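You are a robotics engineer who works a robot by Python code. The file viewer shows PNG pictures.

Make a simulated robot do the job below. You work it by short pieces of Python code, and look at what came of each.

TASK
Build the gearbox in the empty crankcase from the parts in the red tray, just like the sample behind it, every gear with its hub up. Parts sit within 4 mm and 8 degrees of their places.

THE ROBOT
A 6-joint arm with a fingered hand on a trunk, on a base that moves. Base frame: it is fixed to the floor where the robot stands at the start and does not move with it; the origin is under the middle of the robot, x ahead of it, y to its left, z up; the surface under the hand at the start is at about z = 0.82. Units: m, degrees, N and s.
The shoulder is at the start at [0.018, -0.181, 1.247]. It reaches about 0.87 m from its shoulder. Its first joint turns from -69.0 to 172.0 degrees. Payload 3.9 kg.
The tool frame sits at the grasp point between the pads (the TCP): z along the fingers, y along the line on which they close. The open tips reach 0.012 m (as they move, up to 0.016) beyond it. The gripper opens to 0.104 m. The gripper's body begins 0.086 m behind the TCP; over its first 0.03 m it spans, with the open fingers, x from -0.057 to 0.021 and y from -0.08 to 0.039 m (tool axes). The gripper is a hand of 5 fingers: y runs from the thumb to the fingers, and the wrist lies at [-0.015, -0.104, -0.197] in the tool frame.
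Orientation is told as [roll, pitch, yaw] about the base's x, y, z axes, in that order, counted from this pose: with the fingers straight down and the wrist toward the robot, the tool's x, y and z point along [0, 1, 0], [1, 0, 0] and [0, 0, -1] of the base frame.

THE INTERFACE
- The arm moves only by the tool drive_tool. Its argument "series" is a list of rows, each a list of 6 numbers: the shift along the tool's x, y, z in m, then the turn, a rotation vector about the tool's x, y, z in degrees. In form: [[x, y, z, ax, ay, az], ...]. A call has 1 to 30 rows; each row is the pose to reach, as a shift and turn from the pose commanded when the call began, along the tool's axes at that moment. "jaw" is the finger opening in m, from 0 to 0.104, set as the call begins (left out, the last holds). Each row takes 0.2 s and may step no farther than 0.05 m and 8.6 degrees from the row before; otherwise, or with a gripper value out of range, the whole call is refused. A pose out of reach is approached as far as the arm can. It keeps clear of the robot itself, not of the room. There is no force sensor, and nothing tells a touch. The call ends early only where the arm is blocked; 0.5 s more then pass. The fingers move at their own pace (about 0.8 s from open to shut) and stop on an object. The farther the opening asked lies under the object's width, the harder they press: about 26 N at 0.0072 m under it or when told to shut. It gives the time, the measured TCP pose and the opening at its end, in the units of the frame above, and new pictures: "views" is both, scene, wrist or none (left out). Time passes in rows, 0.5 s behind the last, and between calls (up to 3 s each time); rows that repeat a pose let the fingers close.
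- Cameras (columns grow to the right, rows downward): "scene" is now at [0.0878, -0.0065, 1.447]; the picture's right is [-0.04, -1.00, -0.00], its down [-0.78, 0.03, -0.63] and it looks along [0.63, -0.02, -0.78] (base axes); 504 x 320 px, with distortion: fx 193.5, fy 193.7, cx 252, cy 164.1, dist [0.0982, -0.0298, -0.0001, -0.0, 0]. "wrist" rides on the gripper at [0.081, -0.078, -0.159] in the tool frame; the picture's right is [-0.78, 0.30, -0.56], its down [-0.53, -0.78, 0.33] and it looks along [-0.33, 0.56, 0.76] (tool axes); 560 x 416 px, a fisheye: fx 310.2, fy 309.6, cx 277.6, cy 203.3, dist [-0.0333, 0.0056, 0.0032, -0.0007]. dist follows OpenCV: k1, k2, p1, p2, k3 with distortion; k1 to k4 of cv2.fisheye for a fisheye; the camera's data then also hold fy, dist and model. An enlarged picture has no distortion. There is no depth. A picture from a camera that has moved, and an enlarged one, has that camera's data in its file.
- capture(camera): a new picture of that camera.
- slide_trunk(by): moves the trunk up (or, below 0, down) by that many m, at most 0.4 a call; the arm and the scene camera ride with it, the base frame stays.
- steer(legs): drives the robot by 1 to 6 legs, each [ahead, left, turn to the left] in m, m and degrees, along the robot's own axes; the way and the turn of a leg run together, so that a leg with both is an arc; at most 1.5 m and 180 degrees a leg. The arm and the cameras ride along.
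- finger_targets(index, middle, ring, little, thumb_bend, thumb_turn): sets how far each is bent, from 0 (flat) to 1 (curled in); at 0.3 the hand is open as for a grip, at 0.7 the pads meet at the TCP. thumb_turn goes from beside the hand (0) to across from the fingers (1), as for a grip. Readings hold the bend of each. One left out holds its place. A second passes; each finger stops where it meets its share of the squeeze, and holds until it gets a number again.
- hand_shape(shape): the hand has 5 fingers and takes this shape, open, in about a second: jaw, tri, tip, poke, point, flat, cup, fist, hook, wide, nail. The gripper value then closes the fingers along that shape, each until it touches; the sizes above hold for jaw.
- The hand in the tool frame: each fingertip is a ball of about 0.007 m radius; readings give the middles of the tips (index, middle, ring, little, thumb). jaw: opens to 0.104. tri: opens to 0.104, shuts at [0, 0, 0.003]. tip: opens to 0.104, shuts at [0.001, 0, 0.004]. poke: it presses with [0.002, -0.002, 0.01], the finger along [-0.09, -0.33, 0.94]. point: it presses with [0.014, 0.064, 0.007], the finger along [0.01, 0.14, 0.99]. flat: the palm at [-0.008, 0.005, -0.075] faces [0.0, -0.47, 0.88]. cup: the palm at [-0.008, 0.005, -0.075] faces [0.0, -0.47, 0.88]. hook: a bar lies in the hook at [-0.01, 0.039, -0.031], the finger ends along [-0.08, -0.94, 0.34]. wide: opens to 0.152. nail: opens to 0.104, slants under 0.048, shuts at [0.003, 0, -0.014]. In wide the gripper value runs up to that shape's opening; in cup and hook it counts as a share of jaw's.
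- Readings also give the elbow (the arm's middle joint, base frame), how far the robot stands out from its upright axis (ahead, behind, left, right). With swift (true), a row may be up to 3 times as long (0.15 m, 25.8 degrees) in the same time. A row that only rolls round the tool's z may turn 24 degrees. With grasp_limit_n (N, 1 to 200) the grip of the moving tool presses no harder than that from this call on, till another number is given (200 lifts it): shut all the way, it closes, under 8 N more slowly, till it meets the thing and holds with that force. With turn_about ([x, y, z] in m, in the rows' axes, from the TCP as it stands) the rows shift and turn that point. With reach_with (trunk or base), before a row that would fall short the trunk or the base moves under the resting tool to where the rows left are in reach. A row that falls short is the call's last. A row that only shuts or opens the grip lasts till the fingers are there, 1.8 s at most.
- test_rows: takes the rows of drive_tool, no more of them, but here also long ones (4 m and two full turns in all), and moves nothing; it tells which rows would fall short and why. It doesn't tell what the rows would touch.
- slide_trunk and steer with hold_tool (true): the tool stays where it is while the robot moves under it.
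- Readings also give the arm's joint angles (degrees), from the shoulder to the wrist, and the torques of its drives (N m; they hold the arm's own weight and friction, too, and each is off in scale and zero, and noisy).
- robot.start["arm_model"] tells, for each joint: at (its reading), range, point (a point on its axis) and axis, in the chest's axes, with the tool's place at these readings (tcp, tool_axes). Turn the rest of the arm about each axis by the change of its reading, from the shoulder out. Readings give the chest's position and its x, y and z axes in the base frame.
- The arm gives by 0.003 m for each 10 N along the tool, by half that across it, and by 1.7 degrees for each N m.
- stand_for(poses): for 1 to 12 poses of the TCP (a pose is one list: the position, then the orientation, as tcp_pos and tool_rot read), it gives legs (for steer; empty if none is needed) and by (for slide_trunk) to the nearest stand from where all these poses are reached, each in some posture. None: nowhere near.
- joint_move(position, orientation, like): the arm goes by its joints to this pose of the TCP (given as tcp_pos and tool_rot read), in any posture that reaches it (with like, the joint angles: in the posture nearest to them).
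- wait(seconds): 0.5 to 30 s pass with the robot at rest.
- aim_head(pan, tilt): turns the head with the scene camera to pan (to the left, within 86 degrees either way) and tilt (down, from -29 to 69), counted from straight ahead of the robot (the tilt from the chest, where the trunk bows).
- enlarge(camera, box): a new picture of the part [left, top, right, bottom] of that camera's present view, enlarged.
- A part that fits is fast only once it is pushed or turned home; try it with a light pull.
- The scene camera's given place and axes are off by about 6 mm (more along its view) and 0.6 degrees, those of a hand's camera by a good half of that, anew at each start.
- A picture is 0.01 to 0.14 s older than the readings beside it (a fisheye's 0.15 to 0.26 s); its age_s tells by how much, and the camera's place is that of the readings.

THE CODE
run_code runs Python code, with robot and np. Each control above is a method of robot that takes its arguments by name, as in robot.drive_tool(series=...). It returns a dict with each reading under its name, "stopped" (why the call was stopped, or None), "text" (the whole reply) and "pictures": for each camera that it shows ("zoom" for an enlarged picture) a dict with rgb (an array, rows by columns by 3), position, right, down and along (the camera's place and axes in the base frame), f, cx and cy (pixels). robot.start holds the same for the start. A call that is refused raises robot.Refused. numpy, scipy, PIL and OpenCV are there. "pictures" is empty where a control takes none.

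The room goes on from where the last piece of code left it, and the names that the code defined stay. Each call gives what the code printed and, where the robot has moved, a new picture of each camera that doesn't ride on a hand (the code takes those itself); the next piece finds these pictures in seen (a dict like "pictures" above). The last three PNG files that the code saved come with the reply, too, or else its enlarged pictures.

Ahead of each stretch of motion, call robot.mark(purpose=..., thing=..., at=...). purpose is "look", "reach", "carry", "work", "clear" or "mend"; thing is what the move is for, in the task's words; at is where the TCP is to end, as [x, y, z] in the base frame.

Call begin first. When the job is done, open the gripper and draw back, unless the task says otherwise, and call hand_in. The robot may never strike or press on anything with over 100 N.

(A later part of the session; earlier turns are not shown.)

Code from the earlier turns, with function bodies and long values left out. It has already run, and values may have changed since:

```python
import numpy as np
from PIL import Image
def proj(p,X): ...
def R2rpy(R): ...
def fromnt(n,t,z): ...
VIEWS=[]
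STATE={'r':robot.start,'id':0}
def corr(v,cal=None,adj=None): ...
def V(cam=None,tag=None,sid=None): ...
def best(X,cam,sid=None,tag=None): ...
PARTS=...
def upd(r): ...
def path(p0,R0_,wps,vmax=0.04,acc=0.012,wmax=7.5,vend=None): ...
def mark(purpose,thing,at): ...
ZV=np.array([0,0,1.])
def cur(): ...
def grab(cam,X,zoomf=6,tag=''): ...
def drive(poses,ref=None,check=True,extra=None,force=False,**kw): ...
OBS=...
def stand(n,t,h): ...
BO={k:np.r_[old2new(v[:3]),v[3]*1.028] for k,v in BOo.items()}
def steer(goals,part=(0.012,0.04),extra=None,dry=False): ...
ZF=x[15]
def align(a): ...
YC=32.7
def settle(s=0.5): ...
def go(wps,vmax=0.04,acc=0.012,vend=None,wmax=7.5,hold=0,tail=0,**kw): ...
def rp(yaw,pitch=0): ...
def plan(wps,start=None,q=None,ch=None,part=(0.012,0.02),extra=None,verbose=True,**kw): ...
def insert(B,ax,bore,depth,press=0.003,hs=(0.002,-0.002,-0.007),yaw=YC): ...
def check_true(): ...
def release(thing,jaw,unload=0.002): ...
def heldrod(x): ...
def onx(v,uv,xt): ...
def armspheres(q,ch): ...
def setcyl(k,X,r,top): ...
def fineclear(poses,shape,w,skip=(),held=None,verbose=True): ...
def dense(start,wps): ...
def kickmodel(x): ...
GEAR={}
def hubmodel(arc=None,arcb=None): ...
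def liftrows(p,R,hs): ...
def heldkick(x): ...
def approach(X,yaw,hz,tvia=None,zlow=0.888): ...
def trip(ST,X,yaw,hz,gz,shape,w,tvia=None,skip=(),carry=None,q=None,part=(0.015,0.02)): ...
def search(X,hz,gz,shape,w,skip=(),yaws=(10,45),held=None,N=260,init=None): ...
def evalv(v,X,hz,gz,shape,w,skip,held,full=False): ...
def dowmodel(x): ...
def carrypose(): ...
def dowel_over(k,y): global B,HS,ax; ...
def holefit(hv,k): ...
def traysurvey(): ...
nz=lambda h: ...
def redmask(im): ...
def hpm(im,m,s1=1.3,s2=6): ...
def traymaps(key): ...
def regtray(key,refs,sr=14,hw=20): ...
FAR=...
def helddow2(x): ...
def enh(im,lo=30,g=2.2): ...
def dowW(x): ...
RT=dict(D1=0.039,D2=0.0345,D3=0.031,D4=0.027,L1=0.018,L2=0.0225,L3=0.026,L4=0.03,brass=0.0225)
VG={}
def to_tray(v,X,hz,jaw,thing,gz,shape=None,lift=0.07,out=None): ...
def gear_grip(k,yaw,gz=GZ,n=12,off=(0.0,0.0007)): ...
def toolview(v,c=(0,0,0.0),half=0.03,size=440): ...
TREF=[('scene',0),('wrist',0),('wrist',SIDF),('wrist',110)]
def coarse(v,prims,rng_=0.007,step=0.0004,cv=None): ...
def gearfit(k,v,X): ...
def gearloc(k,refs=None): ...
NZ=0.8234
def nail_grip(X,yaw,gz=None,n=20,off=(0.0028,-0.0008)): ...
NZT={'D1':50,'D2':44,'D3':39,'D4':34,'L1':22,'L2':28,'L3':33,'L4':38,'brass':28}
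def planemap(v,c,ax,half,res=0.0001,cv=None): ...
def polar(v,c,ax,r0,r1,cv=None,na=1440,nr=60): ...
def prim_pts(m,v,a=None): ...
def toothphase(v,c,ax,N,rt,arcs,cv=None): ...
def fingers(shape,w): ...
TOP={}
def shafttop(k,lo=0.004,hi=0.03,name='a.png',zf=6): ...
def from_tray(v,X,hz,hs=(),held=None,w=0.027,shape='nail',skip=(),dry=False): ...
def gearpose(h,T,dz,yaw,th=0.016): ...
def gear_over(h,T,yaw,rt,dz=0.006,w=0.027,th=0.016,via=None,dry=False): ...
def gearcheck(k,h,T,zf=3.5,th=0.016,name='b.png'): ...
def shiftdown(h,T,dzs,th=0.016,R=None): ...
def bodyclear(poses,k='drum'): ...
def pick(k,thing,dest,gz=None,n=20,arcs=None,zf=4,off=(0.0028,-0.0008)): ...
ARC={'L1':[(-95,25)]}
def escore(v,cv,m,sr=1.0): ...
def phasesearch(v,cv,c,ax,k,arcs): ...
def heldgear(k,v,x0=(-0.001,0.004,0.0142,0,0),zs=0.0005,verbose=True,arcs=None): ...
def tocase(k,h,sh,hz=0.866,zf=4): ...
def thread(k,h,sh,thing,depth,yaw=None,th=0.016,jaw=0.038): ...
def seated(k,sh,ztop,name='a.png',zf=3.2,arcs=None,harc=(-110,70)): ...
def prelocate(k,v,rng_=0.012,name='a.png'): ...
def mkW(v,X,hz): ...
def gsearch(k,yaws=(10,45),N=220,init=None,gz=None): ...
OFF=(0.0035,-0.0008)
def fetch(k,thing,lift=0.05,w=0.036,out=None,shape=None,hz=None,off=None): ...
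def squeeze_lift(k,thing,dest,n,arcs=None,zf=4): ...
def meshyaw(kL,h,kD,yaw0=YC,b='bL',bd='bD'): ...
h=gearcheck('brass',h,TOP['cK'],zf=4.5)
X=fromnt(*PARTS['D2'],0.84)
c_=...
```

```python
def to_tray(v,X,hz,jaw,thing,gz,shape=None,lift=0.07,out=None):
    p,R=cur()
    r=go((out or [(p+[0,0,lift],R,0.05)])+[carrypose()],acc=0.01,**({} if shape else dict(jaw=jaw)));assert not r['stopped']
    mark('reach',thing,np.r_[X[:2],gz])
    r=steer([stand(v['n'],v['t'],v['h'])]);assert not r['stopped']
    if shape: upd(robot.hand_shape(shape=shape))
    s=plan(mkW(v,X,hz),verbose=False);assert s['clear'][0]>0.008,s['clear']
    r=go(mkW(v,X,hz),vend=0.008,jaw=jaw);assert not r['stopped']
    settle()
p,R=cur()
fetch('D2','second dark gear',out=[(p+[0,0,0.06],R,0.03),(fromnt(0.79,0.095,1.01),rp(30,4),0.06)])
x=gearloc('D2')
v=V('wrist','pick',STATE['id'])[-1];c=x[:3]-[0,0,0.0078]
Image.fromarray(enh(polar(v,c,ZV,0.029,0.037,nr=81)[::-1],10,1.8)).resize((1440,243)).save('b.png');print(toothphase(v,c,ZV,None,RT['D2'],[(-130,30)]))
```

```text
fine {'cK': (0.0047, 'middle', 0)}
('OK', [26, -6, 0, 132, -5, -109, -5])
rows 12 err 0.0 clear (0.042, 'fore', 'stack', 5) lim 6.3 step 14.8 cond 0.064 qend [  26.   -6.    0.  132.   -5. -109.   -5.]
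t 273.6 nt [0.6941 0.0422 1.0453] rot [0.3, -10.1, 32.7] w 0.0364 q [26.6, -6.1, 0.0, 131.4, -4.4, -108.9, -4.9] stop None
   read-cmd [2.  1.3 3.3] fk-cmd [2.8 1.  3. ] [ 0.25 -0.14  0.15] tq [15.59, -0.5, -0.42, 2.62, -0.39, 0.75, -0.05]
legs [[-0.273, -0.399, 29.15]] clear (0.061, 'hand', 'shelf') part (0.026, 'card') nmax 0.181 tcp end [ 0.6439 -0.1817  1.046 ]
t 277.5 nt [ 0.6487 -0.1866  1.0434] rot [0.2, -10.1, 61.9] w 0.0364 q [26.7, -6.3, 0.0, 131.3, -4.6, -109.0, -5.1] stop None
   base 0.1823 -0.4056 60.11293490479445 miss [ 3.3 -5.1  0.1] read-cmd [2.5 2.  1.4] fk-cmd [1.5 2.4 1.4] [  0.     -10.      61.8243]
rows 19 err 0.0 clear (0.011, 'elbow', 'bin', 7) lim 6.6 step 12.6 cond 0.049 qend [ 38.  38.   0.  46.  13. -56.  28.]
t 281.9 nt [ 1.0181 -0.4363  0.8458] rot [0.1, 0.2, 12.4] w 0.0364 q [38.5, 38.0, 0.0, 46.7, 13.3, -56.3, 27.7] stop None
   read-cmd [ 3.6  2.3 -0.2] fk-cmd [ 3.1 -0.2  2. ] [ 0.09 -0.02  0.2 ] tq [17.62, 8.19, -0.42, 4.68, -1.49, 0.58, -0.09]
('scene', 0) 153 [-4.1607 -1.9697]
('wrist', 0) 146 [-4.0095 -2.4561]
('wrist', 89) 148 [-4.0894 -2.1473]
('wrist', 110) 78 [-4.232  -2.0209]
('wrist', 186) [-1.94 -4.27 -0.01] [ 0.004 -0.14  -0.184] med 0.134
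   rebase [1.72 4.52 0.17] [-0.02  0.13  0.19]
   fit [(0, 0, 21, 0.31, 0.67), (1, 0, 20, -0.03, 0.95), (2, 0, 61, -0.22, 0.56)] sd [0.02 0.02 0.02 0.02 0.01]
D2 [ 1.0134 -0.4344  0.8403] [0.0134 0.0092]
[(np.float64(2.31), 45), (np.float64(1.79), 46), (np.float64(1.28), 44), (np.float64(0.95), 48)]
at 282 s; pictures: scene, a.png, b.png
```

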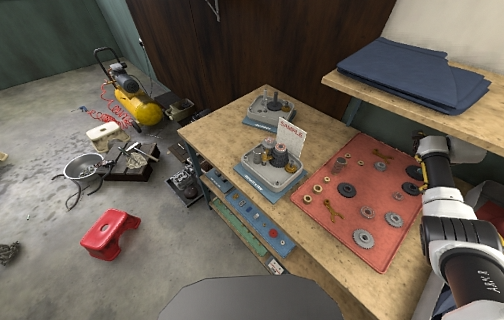

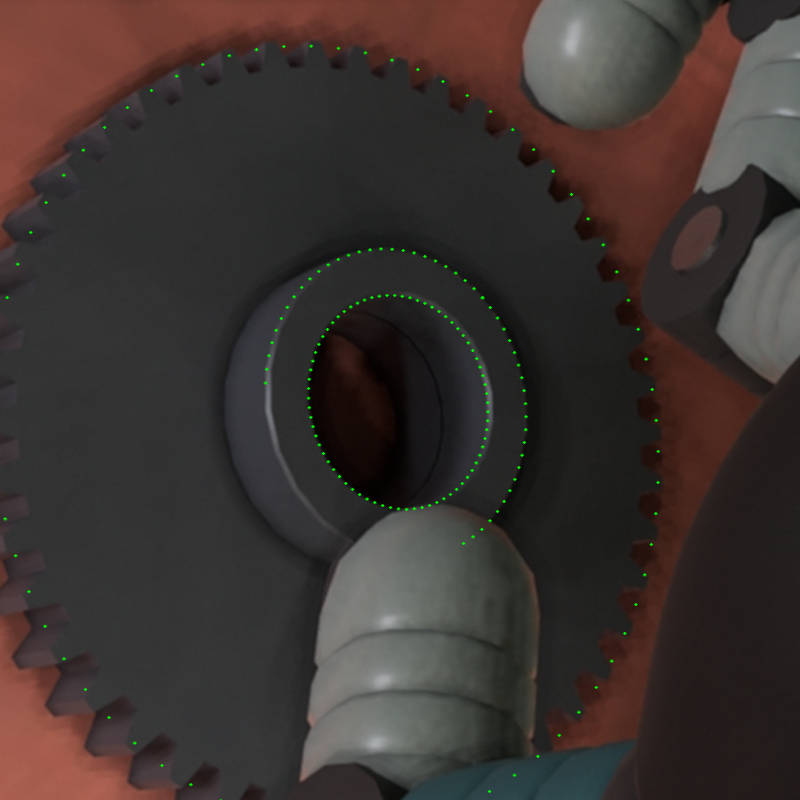

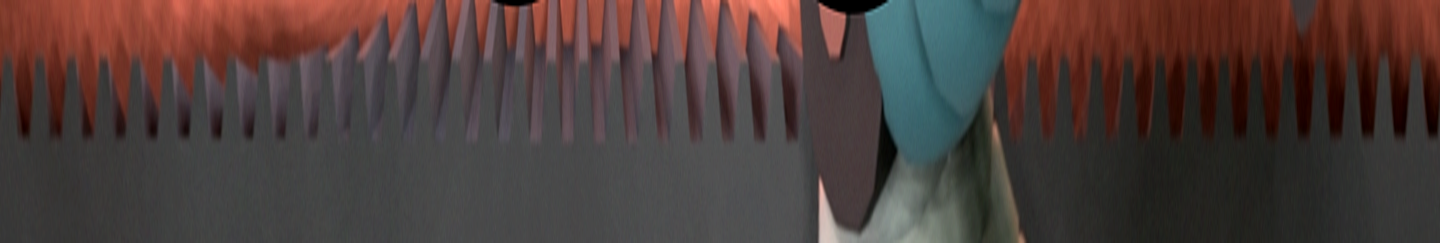

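```python
NZT['D2']=45;RT['D2']=0.03505
def pick(k,thing,dest,gz=None,n=20,arcs=None,zf=4,off=None):
    off=off or OFF;gz=gz or NZ;R=rp(VG[k]['yaw']);p=np.r_[GEAR[k][:2],gz]-R@np.array([off[0],off[1],0]);p0=cur()[0]
    ps=path(*cur(),[(np.r_[p[:2],min(gz+0.016,p0[2]-0.005)],R,0.01),(p,R)],vmax=0.016,acc=0.008,vend=0.004)
    r=drive(ps);return squeeze_lift(k,thing,dest,n,arcs,zf)
h=pick('D2','second dark gear',BO['bD'][:3]+[0,0,0.055],gz=0.8229,n=19,zf=3.6)
```

```text
rows 4 err 0.0 clear (0.023, 'hand', 'wall', 0) lim 38.9 step 1.8 cond 0.05 qend [ 39.  36.   0.  41.  12. -51.  27.]
t 283.5 nt [ 1.0161 -0.4388  0.8253] rot [0.1, 0.0, 12.4] w 0.0368 q [38.4, 37.1, 0.0, 43.1, 12.7, -52.5, 27.6] stop None
   read-cmd [ 2.  -0.6  2.4] fk-cmd [ 1.6 -3.4  4.6] [ 0.09 -0.16  0.13] tq [16.09, 6.61, -0.53, 3.24, -0.91, 0.22, -0.13]
t 284.2 nt [ 1.0163 -0.4386  0.8255] rot [0.1, -0.1, 12.4] w 0.0259 q [38.4, 37.1, 0.0, 43.1, 12.7, -52.4, 27.6] stop None
   read-cmd [ 2.1 -0.3  2.6] fk-cmd [ 1.7 -3.   4.7] [ 0.14 -0.25  0.17] tq [14.92, 6.84, -0.51, 3.23, -0.73, 0.04, -0.14]
   tips [[0.0016, 0.0178, -0.0137], [-0.0076, -0.0041, -0.047], [0.0025, -0.0229, -0.0149]] [0.72, 0.93, 0.95, 0.96, 0.5, 1.0]
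   squeezed 0.0225 0.0378 15.98
t 286.0 nt [ 1.0141 -0.4399  0.8421] rot [0.0, 0.3, 12.4] w 0.0192 q [36.8, 38.3, 0.0, 48.2, 13.8, -56.4, 28.4] stop None
   read-cmd [ 0.2 -2.  -0.8] fk-cmd [-0.6 -3.2  1. ] [0.01 0.03 0.18] tq [19.46, 9.26, -0.62, 4.74, -1.57, 0.93, -0.12]
   lifted 0.0189 [[0.0028, 0.0172, -0.0131], [0.0023, -0.0203, -0.0143]] 18.95
   fit [(0, 0, 19, -0.27, 0.79), (1, 0, 49, -0.49, 0.61), (2, 0, 25, 0.02, 0.96), (3, 0, 115, 0.09, 0.88)] sd [0.04 0.04 0.09 1.39 1.51 0.74]
   in hand (y,x,up) [-0.79  3.12 13.84] tilt [1.31 1.09] phase 1.06
at 287 s; pictures: scene, a.png
```

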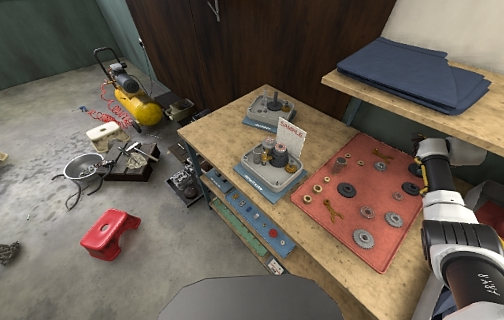

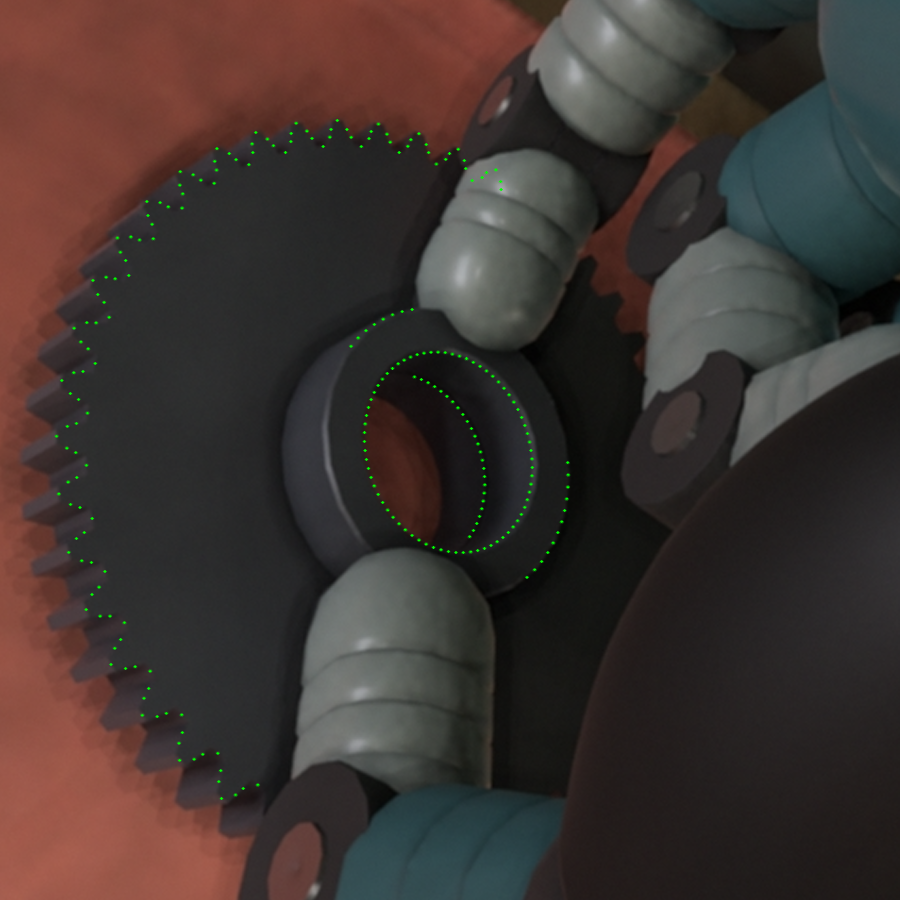

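```python
h=tocase('D2',h,'cD',zf=3.6)
```

```text
fine {}
rows 19 err 0.0 clear (0.011, 'elbow', 'bin', 10) lim 6.4 step 13.0 cond 0.051 qend [  26.   -6.    0.  132.   -5. -109.   -5.]
t 290.6 nt [ 0.6476 -0.1919  1.0431] rot [0.1, -10.1, 61.8] w 0.0187 q [26.0, -5.6, 0.0, 132.2, -4.1, -109.2, -4.9] stop None
   read-cmd [ 0.7 -1.3  1.1] fk-cmd [-0.1 -0.4  2.3] [ 0.06 -0.22  0.16] tq [15.68, -0.12, -0.66, 3.05, -0.36, 1.08, -0.03]
legs [[0.279, 0.403, -27.805]] clear (0.066, 'hand', 'shelf') part (0.028, 'card') nmax 0.182 tcp end [0.6872 0.0537 1.0453]
t 294.0 nt [0.6926 0.041  1.0424] rot [0.1, -10.1, 33.5] w 0.0186 q [26.1, -5.9, 0.0, 132.2, -4.4, -109.2, -4.9] stop None
   base 0.1815 0.074 31.757079066044852 miss [ 4.6 -5.3 -0.5] read-cmd [-0.3 -1.1  0.4] fk-cmd [-0.7  0.5  1.7] [  0.     -10.      33.4711]
0.0186
('wrist', 194) ('scene', 0) 305 [1.5058 1.0256]
('wrist', 194) ('wrist', 8) 284 [1.4514 1.0448]
('wrist', 194) [ 0.55  3.28 -1.86] [0.196 0.085 0.125] med 0.063
   rebase [-1.63 -2.77  0.36] [ 0.18 -0.17 -0.  ]
   fit [(0, 0, 34, 0.14, 1.0), (1, 0, 27, 0.01, 1.0)] sd [0.06 0.04]
   top cD -bore [ 0.44 -0.09 76.5 ] change [ 0.12 -0.1   0.  ]
   fit [(0, 0, 19, -0.25, 0.95), (1, 0, 65, 0.03, 0.92), (2, 0, 22, 0.03, 0.95), (3, 0, 109, 0.09, 0.95)] sd [0.04 0.04 0.08 1.47 1.49 0.77]
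   in hand (y,x,up) [-0.75  3.47 13.41] tilt [0.73 2.05] phase 5.6
at 294 s; pictures: scene, a.png, b.png
```

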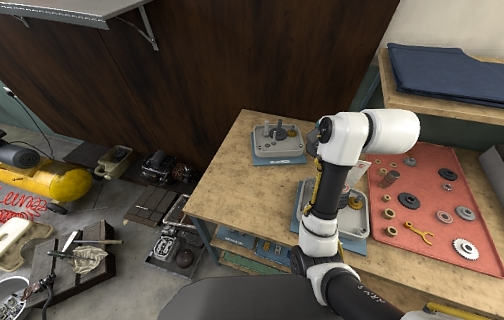

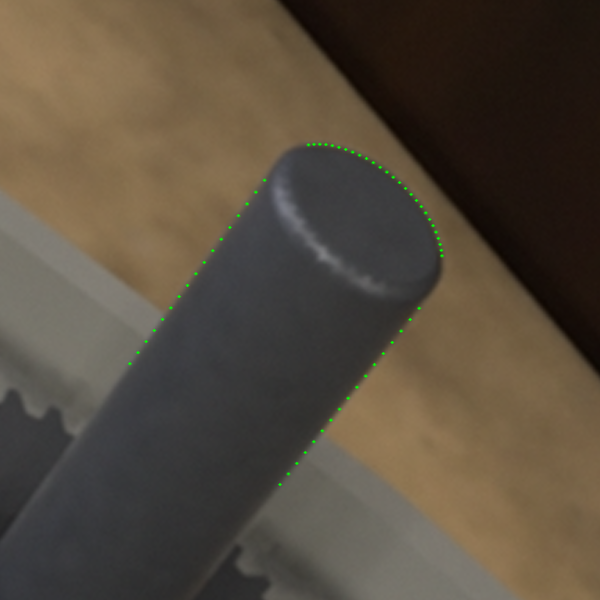

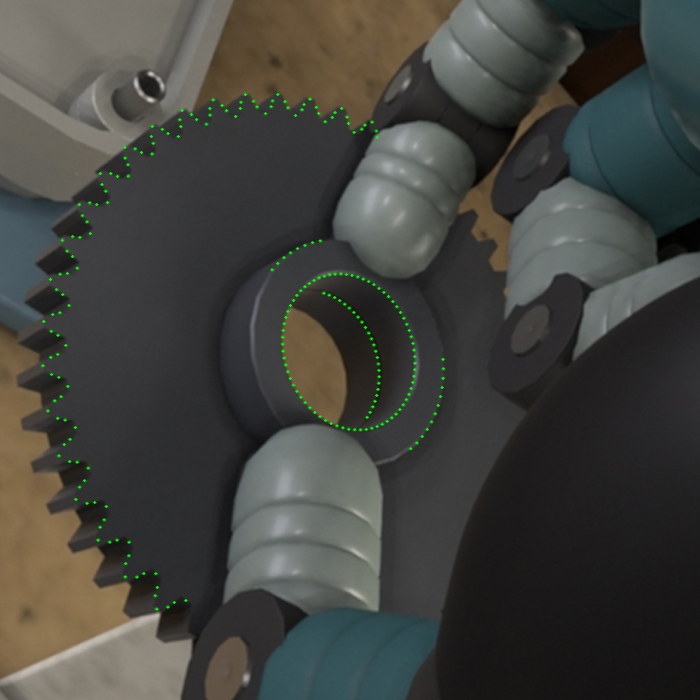

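```python
mark('carry','second dark gear',TOP['cD'])
r=gear_over(h,TOP['cD'],YC,RT['D2'],dz=0.005);print(r['grip_width'])
h=gearcheck('D2',h,TOP['cD'],zf=3.6)
```

```text
fine {'cD': (0.004, 'held', 70), 'cL': (0.0117, 'held', 70)}
rows 12 err 0.0 clear (0.051, 'fore', 'stack', 4) part (0.025, 'card', 2) lim 7.5 step 10.7 cond 0.072 q [ 59.  -7.   0.  48.  -5. -68.   5.]
rows 12 err 0.0 clear (0.051, 'fore', 'stack', 4) lim 7.5 step 10.7 cond 0.072 qend [ 59.  -7.   0.  48.  -5. -68.   5.]
t 297.2 nt [0.908  0.1897 0.9498] rot [1.7, -0.6, 32.6] w 0.0186 q [58.3, -7.8, 0.0, 49.5, -5.9, -68.3, 5.1] stop None
   read-cmd [ 0.4  2.5 -0.5] fk-cmd [0.3 3.5 1.4] [-0.22 -0.27 -0.11] tq [27.57, -1.72, -0.49, 5.98, -1.29, 1.0, -0.06]
0.0186
('wrist', 196) ('scene', 0) 72 [-1.1157  1.3253]
('wrist', 196) ('wrist', 8) 152 [-1.2242  1.4639]
('wrist', 196) [-3.68 -0.85 -0.79] [-0.066  0.302 -0.022] med 0.064
   rebase [-2.1   1.88 -0.57] [-0.17 -0.23 -0.13]
   fit [(0, 0, 19, 1.18, 0.32), (1, 0, 66, -0.6, 0.41), (2, 0, 25, -0.42, 0.92), (3, 0, 106, 0.05, 0.74)] sd [0.05 0.05 0.11 2.11 1.87 1.  ]
   in hand (y,x,up) [-0.62  3.35 13.58] tilt [0.57 4.39] phase 7.09
   bottom-top [-1.52  1.31  4.6 ] tilt [-1.62  2.05]
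at 298 s; pictures: scene, b.png
```

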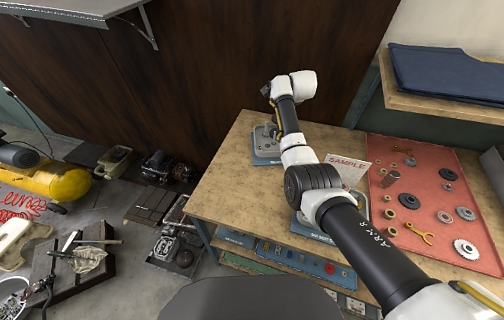

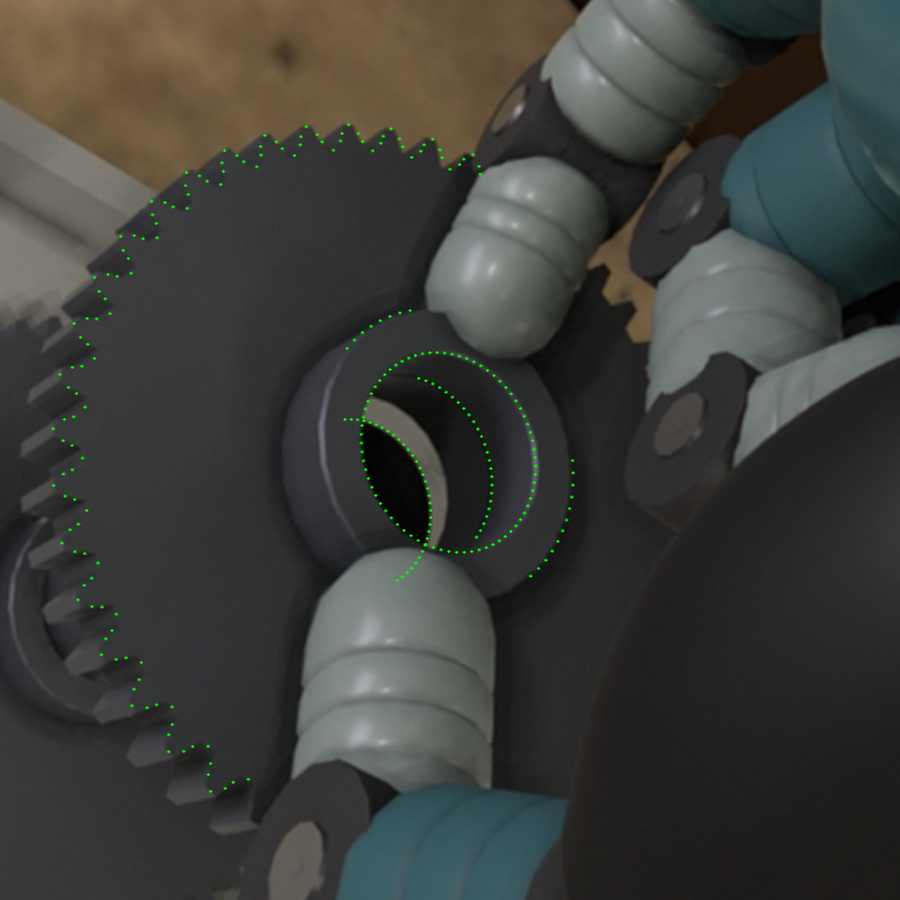

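```python
if thread('D2',h,'cD','second dark gear',0.025): x=seated('D2','cD',0.032,zf=3.2)
```

```text
rows 4 err 0.0 clear (0.083, 'elbow', 'stack', 2) lim 15.6 step 0.5 cond 0.079 qend [ 57.  -7.   0.  49.  -5. -67.   5.]
t 298.9 nt [0.909  0.1884 0.9384] rot [1.7, -0.6, 32.6] w 0.0186 q [58.0, -7.5, 0.0, 47.9, -5.7, -66.5, 5.1] stop None
   read-cmd [ 2.1  0.8 -0.7] fk-cmd [2.6 1.4 0.7] [-0.11  0.05 -0.02] tq [27.19, -0.94, -0.48, 6.04, -1.25, 0.94, -0.06]
   torque change 0.08
rows 3 err 0.0 clear (0.075, 'hand', 'case', 2) lim 15.7 step 1.0 cond 0.075 qend [ 57.  -7.   0.  47.  -6. -64.   5.]
t 299.8 nt [0.9096 0.188  0.9198] rot [1.8, -0.7, 32.6] w 0.0186 q [57.2, -7.4, 0.0, 45.9, -5.7, -63.7, 5.2] stop None
   read-cmd [ 2.8  0.5 -0.3] fk-cmd [2.3 1.4 0.9] [-0.08  0.06  0.03] tq [27.44, -1.64, -0.59, 6.11, -1.35, 0.97, -0.04]
   torque change 0.33
t 301.3 nt [0.9093 0.1881 0.9202] rot [1.9, -0.8, 32.5] w 0.038 q [57.2, -7.4, 0.0, 46.0, -5.8, -63.7, 5.2] stop None
   read-cmd [2.5 0.5 0.1] fk-cmd [2.5 1.1 2. ] [-0.09 -0.09  0.  ] tq [26.01, -1.52, -0.17, 4.99, -1.1, 0.69, -0.09]
('wrist', 200) ('scene', 0) 69 [ 0.4925 -0.1224]
('wrist', 200) ('wrist', 8) 140 [ 0.5028 -0.1497]
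('wrist', 200) [0.28 0.34 0.07] [ 0.009  0.02  -0.005] med 0.05
   rebase [ 0.17 -0.44  0.02] [-0.   -0.02  0.  ]
   fit [(0, 0, 36, -0.26, 0.83), (1, 0, 99, 0.09, 0.88)] sd [0.06 0.02 0.13 0.84]
   seated D2 xy [ 0.01 -0.12] hub top above floor 31.76 phase 2.85
at 302 s; pictures: scene, a.png
```

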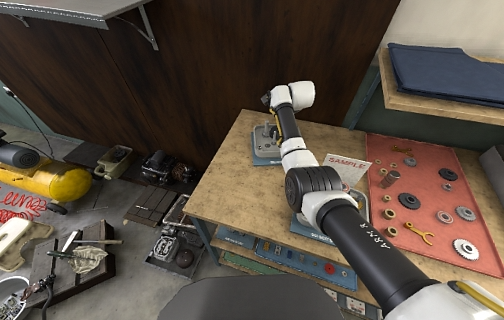

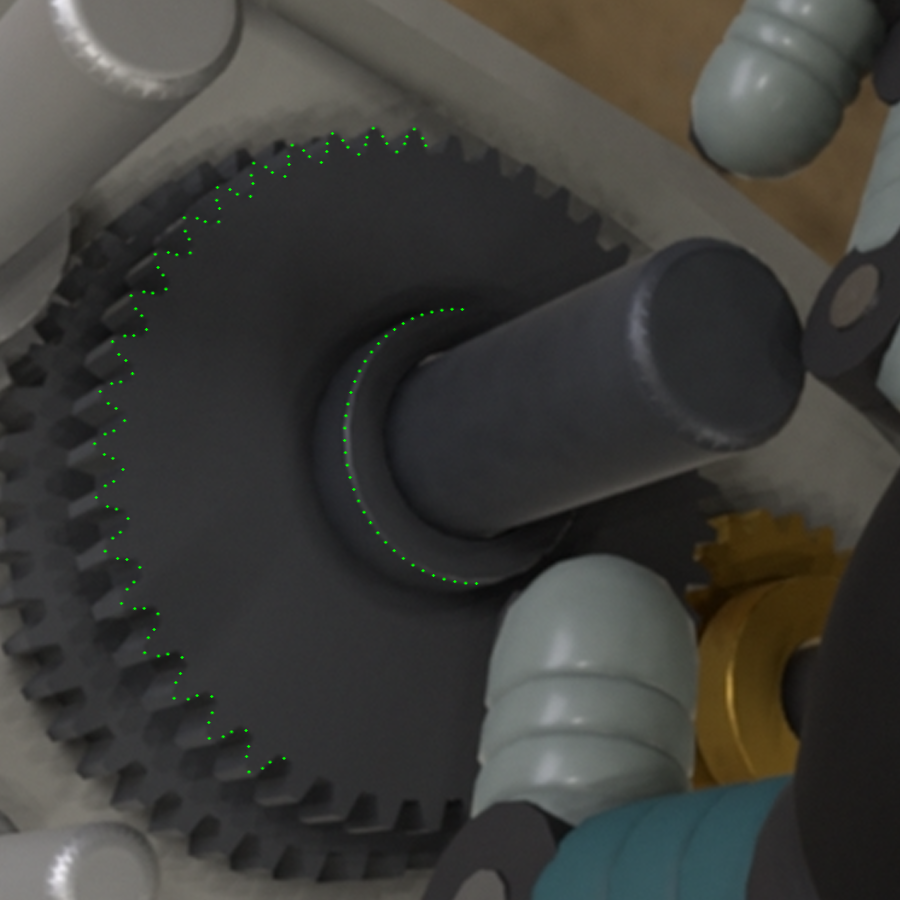

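```python
setcyl('pD2',BO['bD'],0.035,ZF+0.024)
RT['L2']=0.021
x=prelocate('L2',FAR['L2'],rng_=0.008)
Image.fromarray(enh(polar(FAR['L2'],x[:3]-[0,0,0.0078],ZV,0.016,0.024,nr=81)[::-1],10,1.3)).resize((1440,243)).save('c.png')
v=gsearch('L2',(5,45),N=400,init=dict(n=0.18,t=-0.2,h=42,yaw=20,n1=0.72,t1=-0.28,z1=0.955,y1=25,p1=3,t2=-0.32))
```

```text
fit [(0, 0, 33, -0.01, 0.97), (1, 0, 72, 0.01, 0.99)] sd [0.01 0.01 0.02 0.02 0.01]
L2 [ 0.9472 -0.3313  0.8403] [0.0133 0.0077]
{'n': 0.18, 't': -0.153, 'h': 32.966, 'yaw': 11.791, 'n1': 0.705, 't1': -0.234, 'z1': 0.958, 'y1': 28.759, 'p1': 0.758, 't2': -0.295} 
   score 0.84 m 1.0 clear (0.023, 'wr', 'shelf', 9) lim 8.0 cond 0.055 q [ 48.  19.   0.  40.   8. -51.   9.] fine {'drum': (0.0143, 'held', 19)}
   fine {}
   body-drum 0.0684
at 302 s; pictures: a.png, c.png
```

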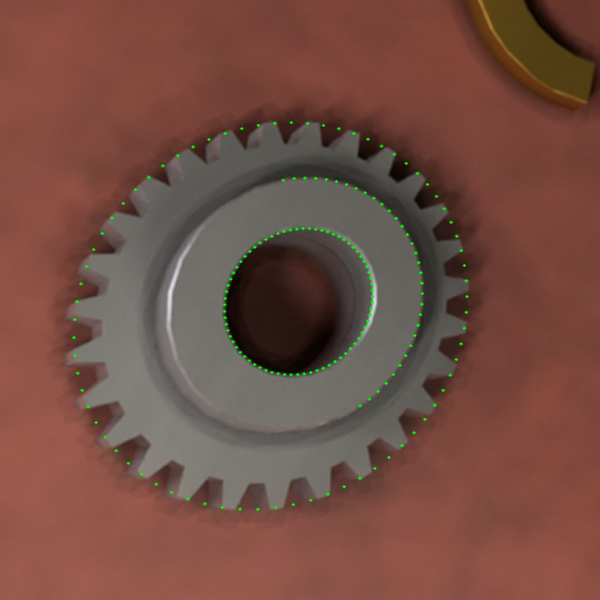

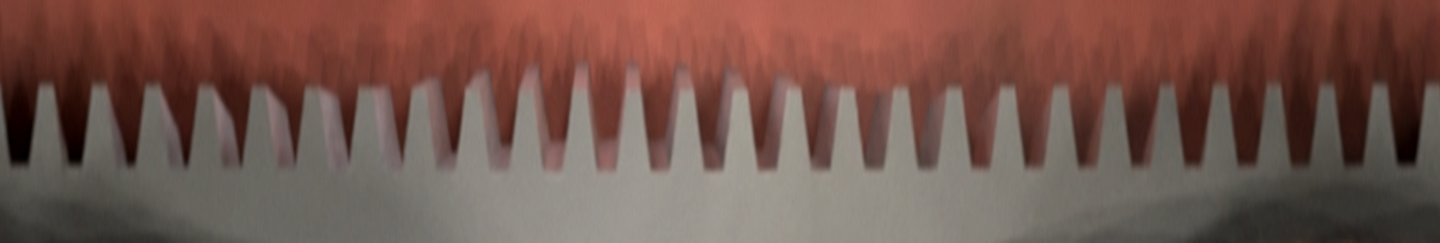

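```python
NZT['L2']=27;RT['L2']=0.02115;ARC['L2']=[(-120,30)]
fetch('L2','second light gear')
x=gearloc('L2')
```

```text
fine {'cD': (0.0049, 'middle', 0)}
('OK', [26, -6, 0, 132, -5, -109, -5])
rows 11 err 0.0 clear (0.051, 'fore', 'stack', 5) lim 6.4 step 15.5 cond 0.069 qend [  26.   -6.    0.  132.   -5. -109.   -5.]
t 304.5 nt [0.6953 0.0425 1.0436] rot [0.3, -9.8, 33.6] w 0.0358 q [26.9, -5.2, 0.0, 131.2, -3.6, -109.4, -4.1] stop None
   read-cmd [ 3.3 -1.8  1.6] fk-cmd [ 4.8 -2.7  3.5] [0.14 0.22 0.  ] tq [15.98, -0.67, -0.64, 2.69, -0.39, 0.66, -0.09]
legs [[-0.083, -0.209, 1.21]] clear (0.035, 'hand', 'shelf') part (0.027, 'card') nmax 0.181 tcp end [ 0.6937 -0.1712  1.0465]
t 307.0 nt [ 0.6938 -0.171   1.0446] rot [0.4, -9.7, 34.7] w 0.0358 q [26.9, -5.2, 0.0, 131.1, -3.5, -109.4, -4.1] stop None
   base 0.175 -0.1505 32.96947318342124 miss [-5.3  1.3  0. ] read-cmd [ 7.8 -3.1  2.6] fk-cmd [ 4.8 -2.   4. ] [ -0.     -10.      34.6821]
rows 14 err 0.0 clear (0.022, 'wr', 'shelf', 8) lim 7.3 step 12.3 cond 0.058 qend [ 50.  20.   0.  42.   8. -54.   8.]
t 310.3 nt [ 0.9549 -0.3378  0.8453] rot [0.1, 0.5, 11.9] w 0.0358 q [50.4, 20.0, 0.0, 41.2, 8.6, -55.1, 7.7] stop None
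   read-cmd [ 7.4 -1.6 -0.7] fk-cmd [ 6.1 -2.8  1.7] [ 0.06  0.39 -0.03] tq [22.49, 3.66, -0.59, 5.06, -1.26, 0.55, -0.07]
('scene', 0) 96 [ 1.3776 -4.9997]
('wrist', 0) 93 [ 1.5011 -5.5157]
('wrist', 89) 160 [ 1.4564 -5.292 ]
('wrist', 110) 140 [ 1.3853 -5.1996]
('wrist', 204) [ 3.88 -4.6   3.33] [-0.323 -0.287 -0.12 ] med 0.148
   rebase [ 5.55 -0.36  0.51] [-0.03  0.45  0.01]
   fit [(0, 0, 22, 0.46, 0.82), (1, 0, 18, -0.05, 1.0), (2, 0, 54, -0.03, 0.94)] sd [0.02 0.02 0.02 0.01 0.01]
L2 [ 0.9472 -0.3313  0.8403] [0.0134 0.0077]
at 311 s; pictures: scene, a.png
```

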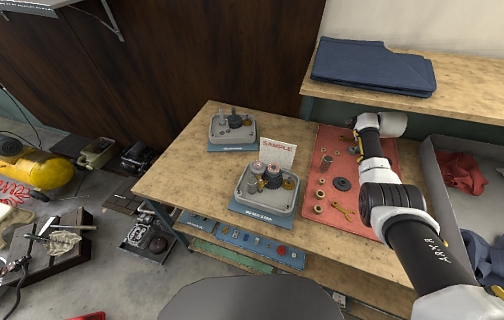

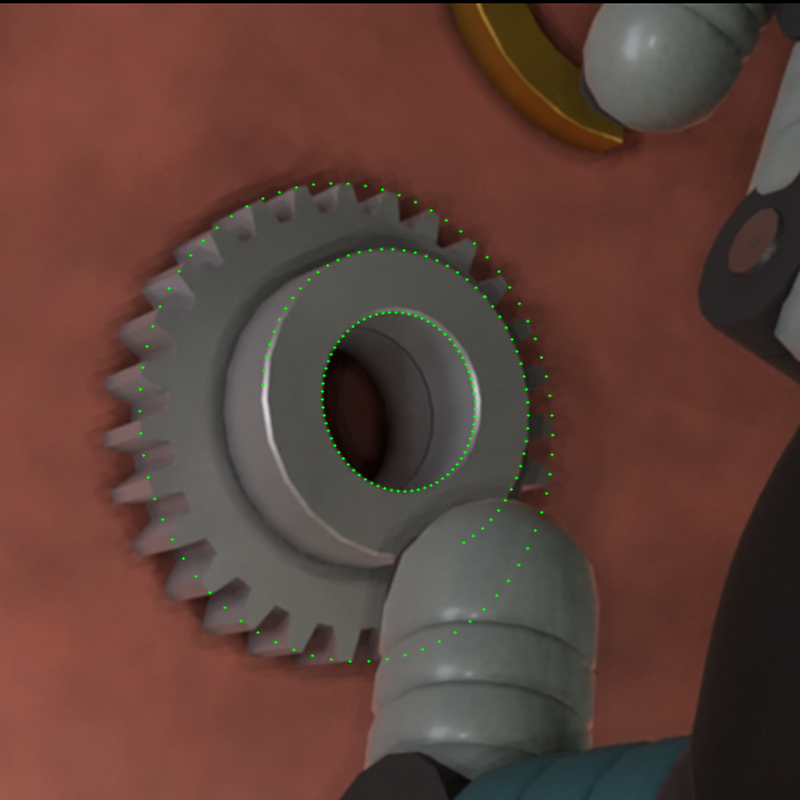

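```python
def pick(k,thing,dest,gz=None,n=20,arcs=None,zf=4,off=None,pitch=0):
    off=off or OFF;gz=gz or NZ;R=rp(VG[k]['yaw'],pitch);p=np.r_[GEAR[k][:2],gz+0.0145]-R@np.array([off[0],off[1],-0.0145]);p0=cur()[0]
    ps=path(*cur(),[(np.r_[p[:2],min(gz+0.016,p0[2]-0.005)],R,0.01),(p,R)],vmax=0.016,acc=0.008,vend=0.004,wmax=3)
    r=drive(ps);return squeeze_lift(k,thing,dest,n,arcs,zf)
h=pick('L2','second light gear',BO['bL'][:3]+[0,0,0.055],gz=0.8248,n=15,zf=4.5,pitch=3)
```

```text
rows 4 err 0.0 clear (0.044, 'hand', 'table', 3) lim 40.8 step 2.9 cond 0.06 qend [ 46.  19.   0.  43.   8. -49.   9.]
t 311.9 nt [ 0.9493 -0.3374  0.8256] rot [0.4, -2.8, 11.8] w 0.0361 q [45.4, 19.7, 0.0, 44.7, 8.3, -50.6, 9.4] stop None
   read-cmd [ 1.  -2.5  0.7] fk-cmd [ 1.1 -2.4  0.9] [0.15 0.24 0.07] tq [20.15, 3.7, -0.31, 4.02, -1.14, 0.61, -0.12]
t 313.0 nt [ 0.9492 -0.3377  0.8255] rot [0.4, -2.7, 11.8] w 0.0251 q [45.5, 19.7, 0.0, 44.6, 8.3, -50.6, 9.4] stop None
   read-cmd [ 1.  -2.8  0.6] fk-cmd [-0.  -4.5  3.4] [0.18 0.22 0.05] tq [20.93, 4.02, -0.44, 3.82, -0.97, 0.5, -0.14]
   tips [[0.002, 0.0204, -0.0125], [-0.009, -0.0046, -0.0467], [0.0027, -0.0194, -0.0146]] [0.71, 0.93, 0.95, 0.96, 0.5, 1.0]
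   squeezed 0.0219 0.0372 20.49
t 314.8 nt [ 0.9488 -0.3358  0.8448] rot [0.0, -3.1, 11.9] w 0.0207 q [44.1, 20.1, 0.0, 50.2, 8.0, -54.4, 10.3] stop None
   read-cmd [ 0.2 -1.1 -0.1] fk-cmd [-0.1 -2.4  0.9] [-0.03 -0.25  0.06] tq [23.07, 4.58, -0.71, 4.99, -1.15, 0.93, -0.13]
   lifted 0.0193 [[0.0019, 0.0178, -0.0126], [0.002, -0.0191, -0.0156]] 22.98
   fit [(0, 0, 20, -0.04, 0.9), (1, 0, 56, -0.19, 0.84), (2, 0, 25, 0.11, 1.0), (3, 0, 63, 0.24, 0.7)] sd [0.06 0.06 0.11 1.9  1.92 1.39]
   in hand (y,x,up) [ 0.44  5.37 14.09] tilt [0.7  2.17] phase 0.28
at 315 s; pictures: scene, a.png
```

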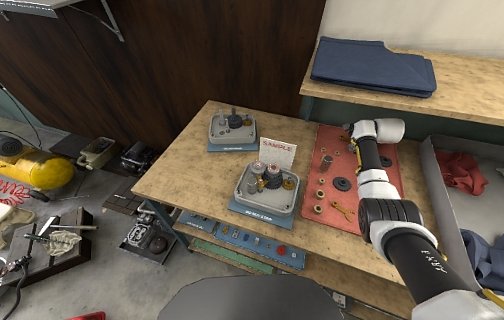

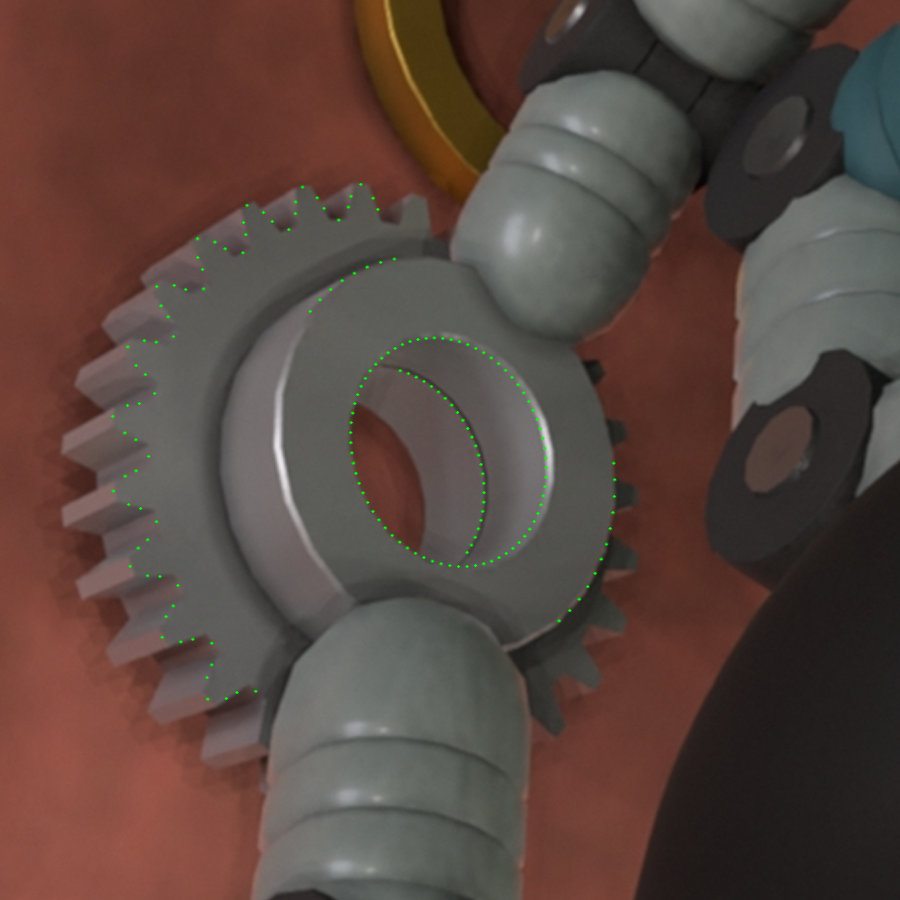

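```python
sid=STATE['id'];traysurvey();regtray(('wrist',sid),TREF);FAR['fork2b']=grab('wrist',fromnt(1.003,-0.305,0.833),3.6,'far');Image.fromarray(FAR['fork2b']['rgb']).save('c.png')
h=tocase('L2',h,'cL',zf=4.5)
mark('carry','second light gear',TOP['cL'])
yw=meshyaw('L2',h,'D2');print(yw)
r=gear_over(h,TOP['cL'],yw,RT['L2'],dz=0.005);print(r['grip_width'])
h=gearcheck('L2',h,TOP['cL'],zf=4.5);print(meshyaw('L2',h,'D2',yaw0=yw),R2rpy(cur()[1]))
```

```text
('scene', 0) 97 [-0.8733  2.484 ]
('wrist', 0) 95 [-0.7821  2.1154]
('wrist', 89) 147 [-0.8019  2.1832]
('wrist', 110) 138 [-0.8301  2.1905]
('wrist', 209) [-2.21  1.93 -0.27] [0.212 0.134 0.031] med 0.143
   fine {'drum': (0.0129, 'held', 54)}
rows 14 err 0.0 clear (0.023, 'wr', 'shelf', 3) lim 6.5 step 13.7 cond 0.069 qend [  26.   -6.    0.  132.   -5. -109.   -5.]
t 318.6 nt [ 0.689  -0.1714  1.0422] rot [0.2, -10.1, 34.5] w 0.0185 q [26.0, -5.6, 0.0, 132.0, -4.3, -109.0, -4.7] stop None
   read-cmd [-0.6 -1.6  0.2] fk-cmd [ 0.1 -1.5  0.6] [-0.01 -0.18 -0.15] tq [15.2, -0.3, -0.54, 2.65, -0.35, 0.85, -0.09]
legs [[0.085, 0.213, -0.671]] clear (0.042, 'hand', 'shelf') part (0.026, 'card') nmax 0.178 tcp end [0.6882 0.0536 1.0436]
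t 321.0 nt [0.6898 0.0528 1.0412] rot [0.0, -10.0, 33.9] w 0.0185 q [26.0, -5.7, 0.0, 132.0, -4.4, -109.1, -4.8] stop None
   base 0.177 0.0794 32.372164505126044 miss [-0.8 -0.8  0.1] read-cmd [ 0.3 -1.2 -0.8] fk-cmd [-0.4 -1.5  0.8] [  0.     -10.      34.0849]
0.0185
('wrist', 212) ('scene', 0) 305 [ 1.4206 -0.9469]
('wrist', 212) ('wrist', 8) 296 [ 1.4499 -0.9132]
('wrist', 212) [-0.05  1.41  0.17] [-0.002  0.195  0.157] med 0.061
   rebase [ 0.01 -1.42 -0.48] [ 0.06 -0.15 -0.19]
   fit [(0, 0, 34, 0.17, 1.0), (1, 0, 27, 0.09, 0.81)] sd [0.06 0.05]
   top cL -bore [-0.02 -0.01 76.5 ] change [ 0.03 -0.18  0.  ]
   fit [(0, 0, 19, 0.04, 0.95), (1, 0, 71, -0.12, 0.93), (2, 0, 22, 0.06, 0.86), (3, 0, 65, 0.44, 0.71)] sd [0.06 0.06 0.11 1.96 1.9  1.35]
   in hand (y,x,up) [ 0.14  5.46 13.46] tilt [0.87 4.47] phase 2.39
26.345482096122005
   fine {'cL': (0.0041, 'held', 72)}
rows 12 err 0.0 clear (0.072, 'fore', 'stack', 4) part (0.039, 'card', 0) lim 7.7 step 10.5 cond 0.073 q [ 58. -12.   0.  49. -12. -67.  16.]
rows 12 err 0.0 clear (0.072, 'fore', 'stack', 4) lim 7.7 step 10.5 cond 0.073 qend [ 58. -12.   0.  49. -12. -67.  16.]
t 324.4 nt [0.8874 0.2353 0.9491] rot [4.2, -0.7, 26.3] w 0.0185 q [57.1, -11.9, 0.0, 49.9, -12.6, -68.1, 15.7] stop None
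   read-cmd [ 1.1 -0.3 -0.8] fk-cmd [0.4 1.  0.3] [-0.31 -0.    0.01] tq [26.36, -2.16, -0.44, 5.47, -1.33, 0.91, -0.11]
0.0185
('wrist', 214) ('scene', 0) 183 [0.9404 0.6281]
('wrist', 214) ('wrist', 8) 249 [0.945  0.5919]
('wrist', 214) [-0.48  0.32 -0.31] [-0.089  0.123 -0.124] med 0.053
   rebase [-0.51 -0.5   0.05] [-0.19 -0.05  0.  ]
   fit [(0, 0, 19, 0.01, 0.79), (1, 0, 66, -0.05, 0.88), (2, 0, 24, -0.04, 0.62), (3, 0, 58, 0.15, 0.71)] sd [0.06 0.06 0.11 1.94 2.28 1.44]
   in hand (y,x,up) [ 0.71  6.12 13.28] tilt [1.7  5.65] phase 0.36
   bottom-top [-0.35 -0.05  4.92] tilt [0.18 1.61]
28.372741368905622 [ 4.2724 -0.8195 26.3191]
at 325 s; pictures: scene, c.png, a.png, b.png
```

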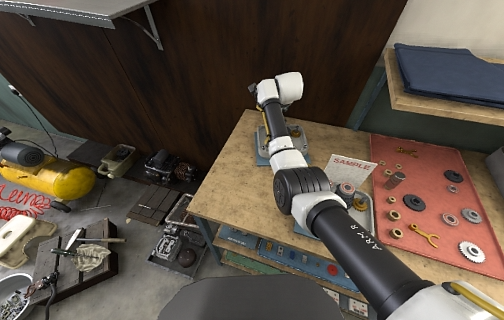

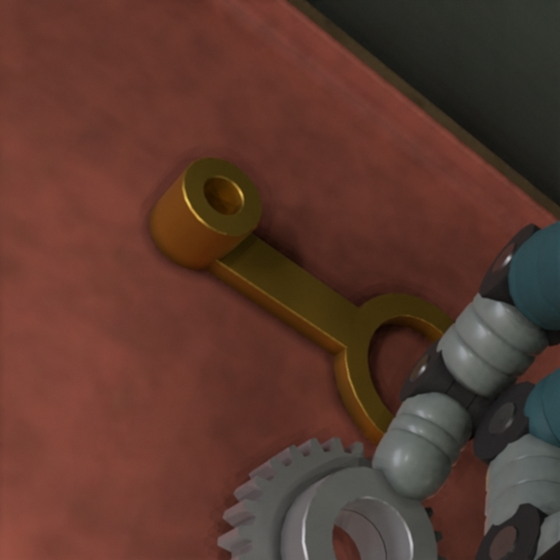

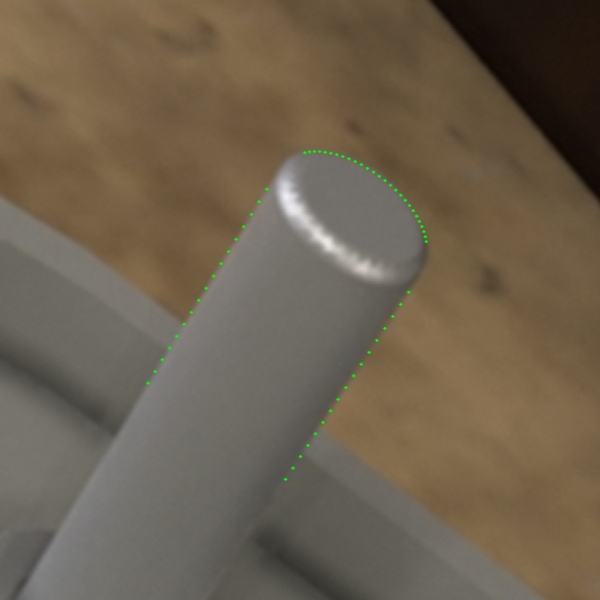

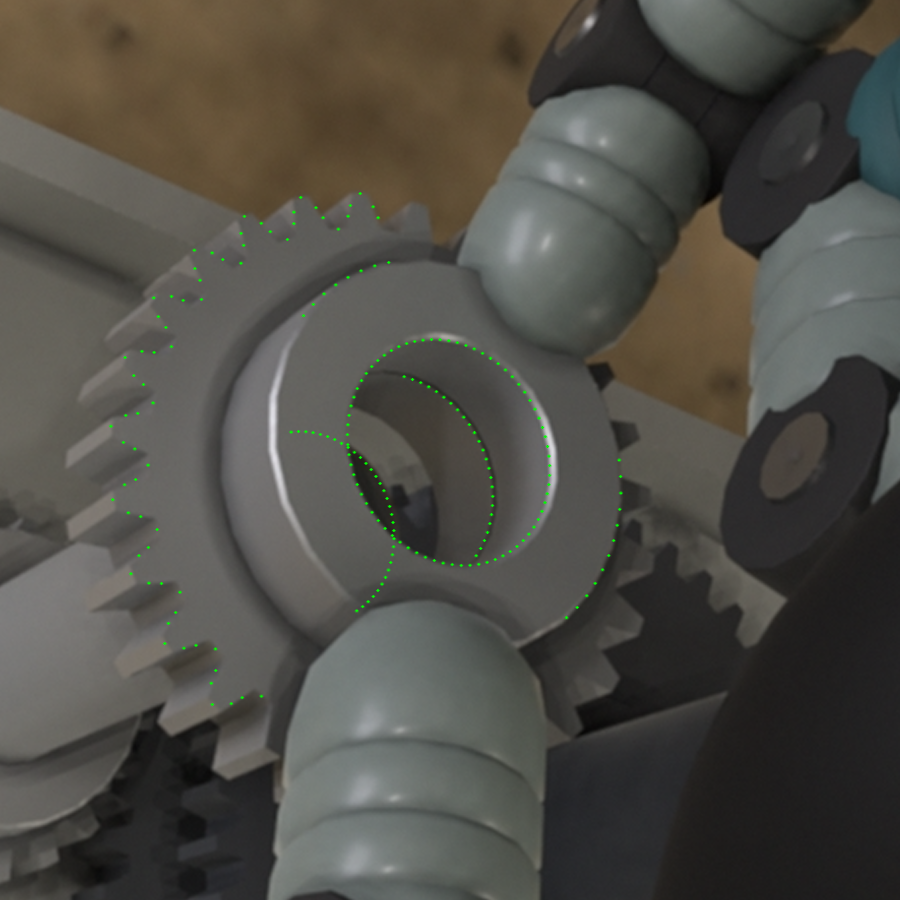

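```python
def maxdepth(h,sh,th=0.016,lim=0.032):
    d=0.018
    for dz in np.arange(0.018,lim+1e-6,0.001):
        fc=fineclear(shiftdown(h,TOP[sh],(-dz,),th),'nail',0.036,verbose=False)
        if min([a[0] for a in fc.values()]+[1])<0.003: break
        d=dz
    print('   depth',d);return d
if thread('L2',h,'cL','second light gear',maxdepth(h,'cL'),yaw=28.0): x=seated('L2','cL',0.032,zf=4,arcs=[(-100,80)])
```

```text
depth 0.025000000000000005
rows 4 err 0.0 clear (0.092, 'hand', 'case', 3) lim 11.7 step 2.2 cond 0.082 qend [ 56. -11.   0.  49. -11. -66.  14.]
t 325.9 nt [0.889  0.2367 0.9372] rot [4.5, -0.6, 27.8] w 0.0185 q [56.8, -11.5, 0.0, 48.8, -11.3, -66.5, 14.1] stop None
   read-cmd [ 2.5  1.8 -1.9] fk-cmd [1.2 1.8 0.8] [-0.07  0.02 -0.14] tq [25.57, -1.95, -0.3, 5.38, -1.18, 0.78, -0.11]
   torque change -1.04
rows 3 err 0.0 clear (0.073, 'hand', 'case', 2) lim 11.9 step 1.0 cond 0.078 qend [ 56. -11.   0.  47. -11. -64.  14.]
t 327.0 nt [0.8888 0.2355 0.9206] rot [4.5, -0.6, 27.8] w 0.0185 q [56.0, -11.3, 0.0, 46.7, -11.4, -63.7, 14.5] stop None
   read-cmd [2.5 0.6 0.5] fk-cmd [1.2 1.4 0.7] [-0.08  0.11 -0.18] tq [25.18, -2.29, -0.58, 5.38, -1.29, 0.65, -0.12]
   torque change -1.43
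t 328.5 nt [0.8873 0.2368 0.9203] rot [4.5, -0.6, 27.8] w 0.0381 q [55.9, -11.4, 0.0, 46.9, -11.5, -63.7, 14.5] stop None
   read-cmd [0.8 1.6 0.2] fk-cmd [0.5 2.  1.1] [-0.03 -0.   -0.15] tq [25.26, -1.49, -0.51, 4.9, -1.2, 0.65, -0.11]
('wrist', 218) ('scene', 0) 158 [-0.8012  0.7358]
('wrist', 218) ('wrist', 8) 207 [-0.6657  0.8553]
('wrist', 218) [-0.69 -0.31 -0.39] [-0.15   0.006  0.136] med 0.061
   rebase [-0.87  0.3  -0.06] [-0.01  0.09 -0.18]
   fit [(0, 0, 32, -0.2, 0.88), (1, 0, 77, -0.03, 0.81)] sd [0.07 0.03 0.16 1.27]
   seated L2 xy [-0.14 -0.01] hub top above floor 31.29 phase 3.09
at 329 s; pictures: scene, a.png
```

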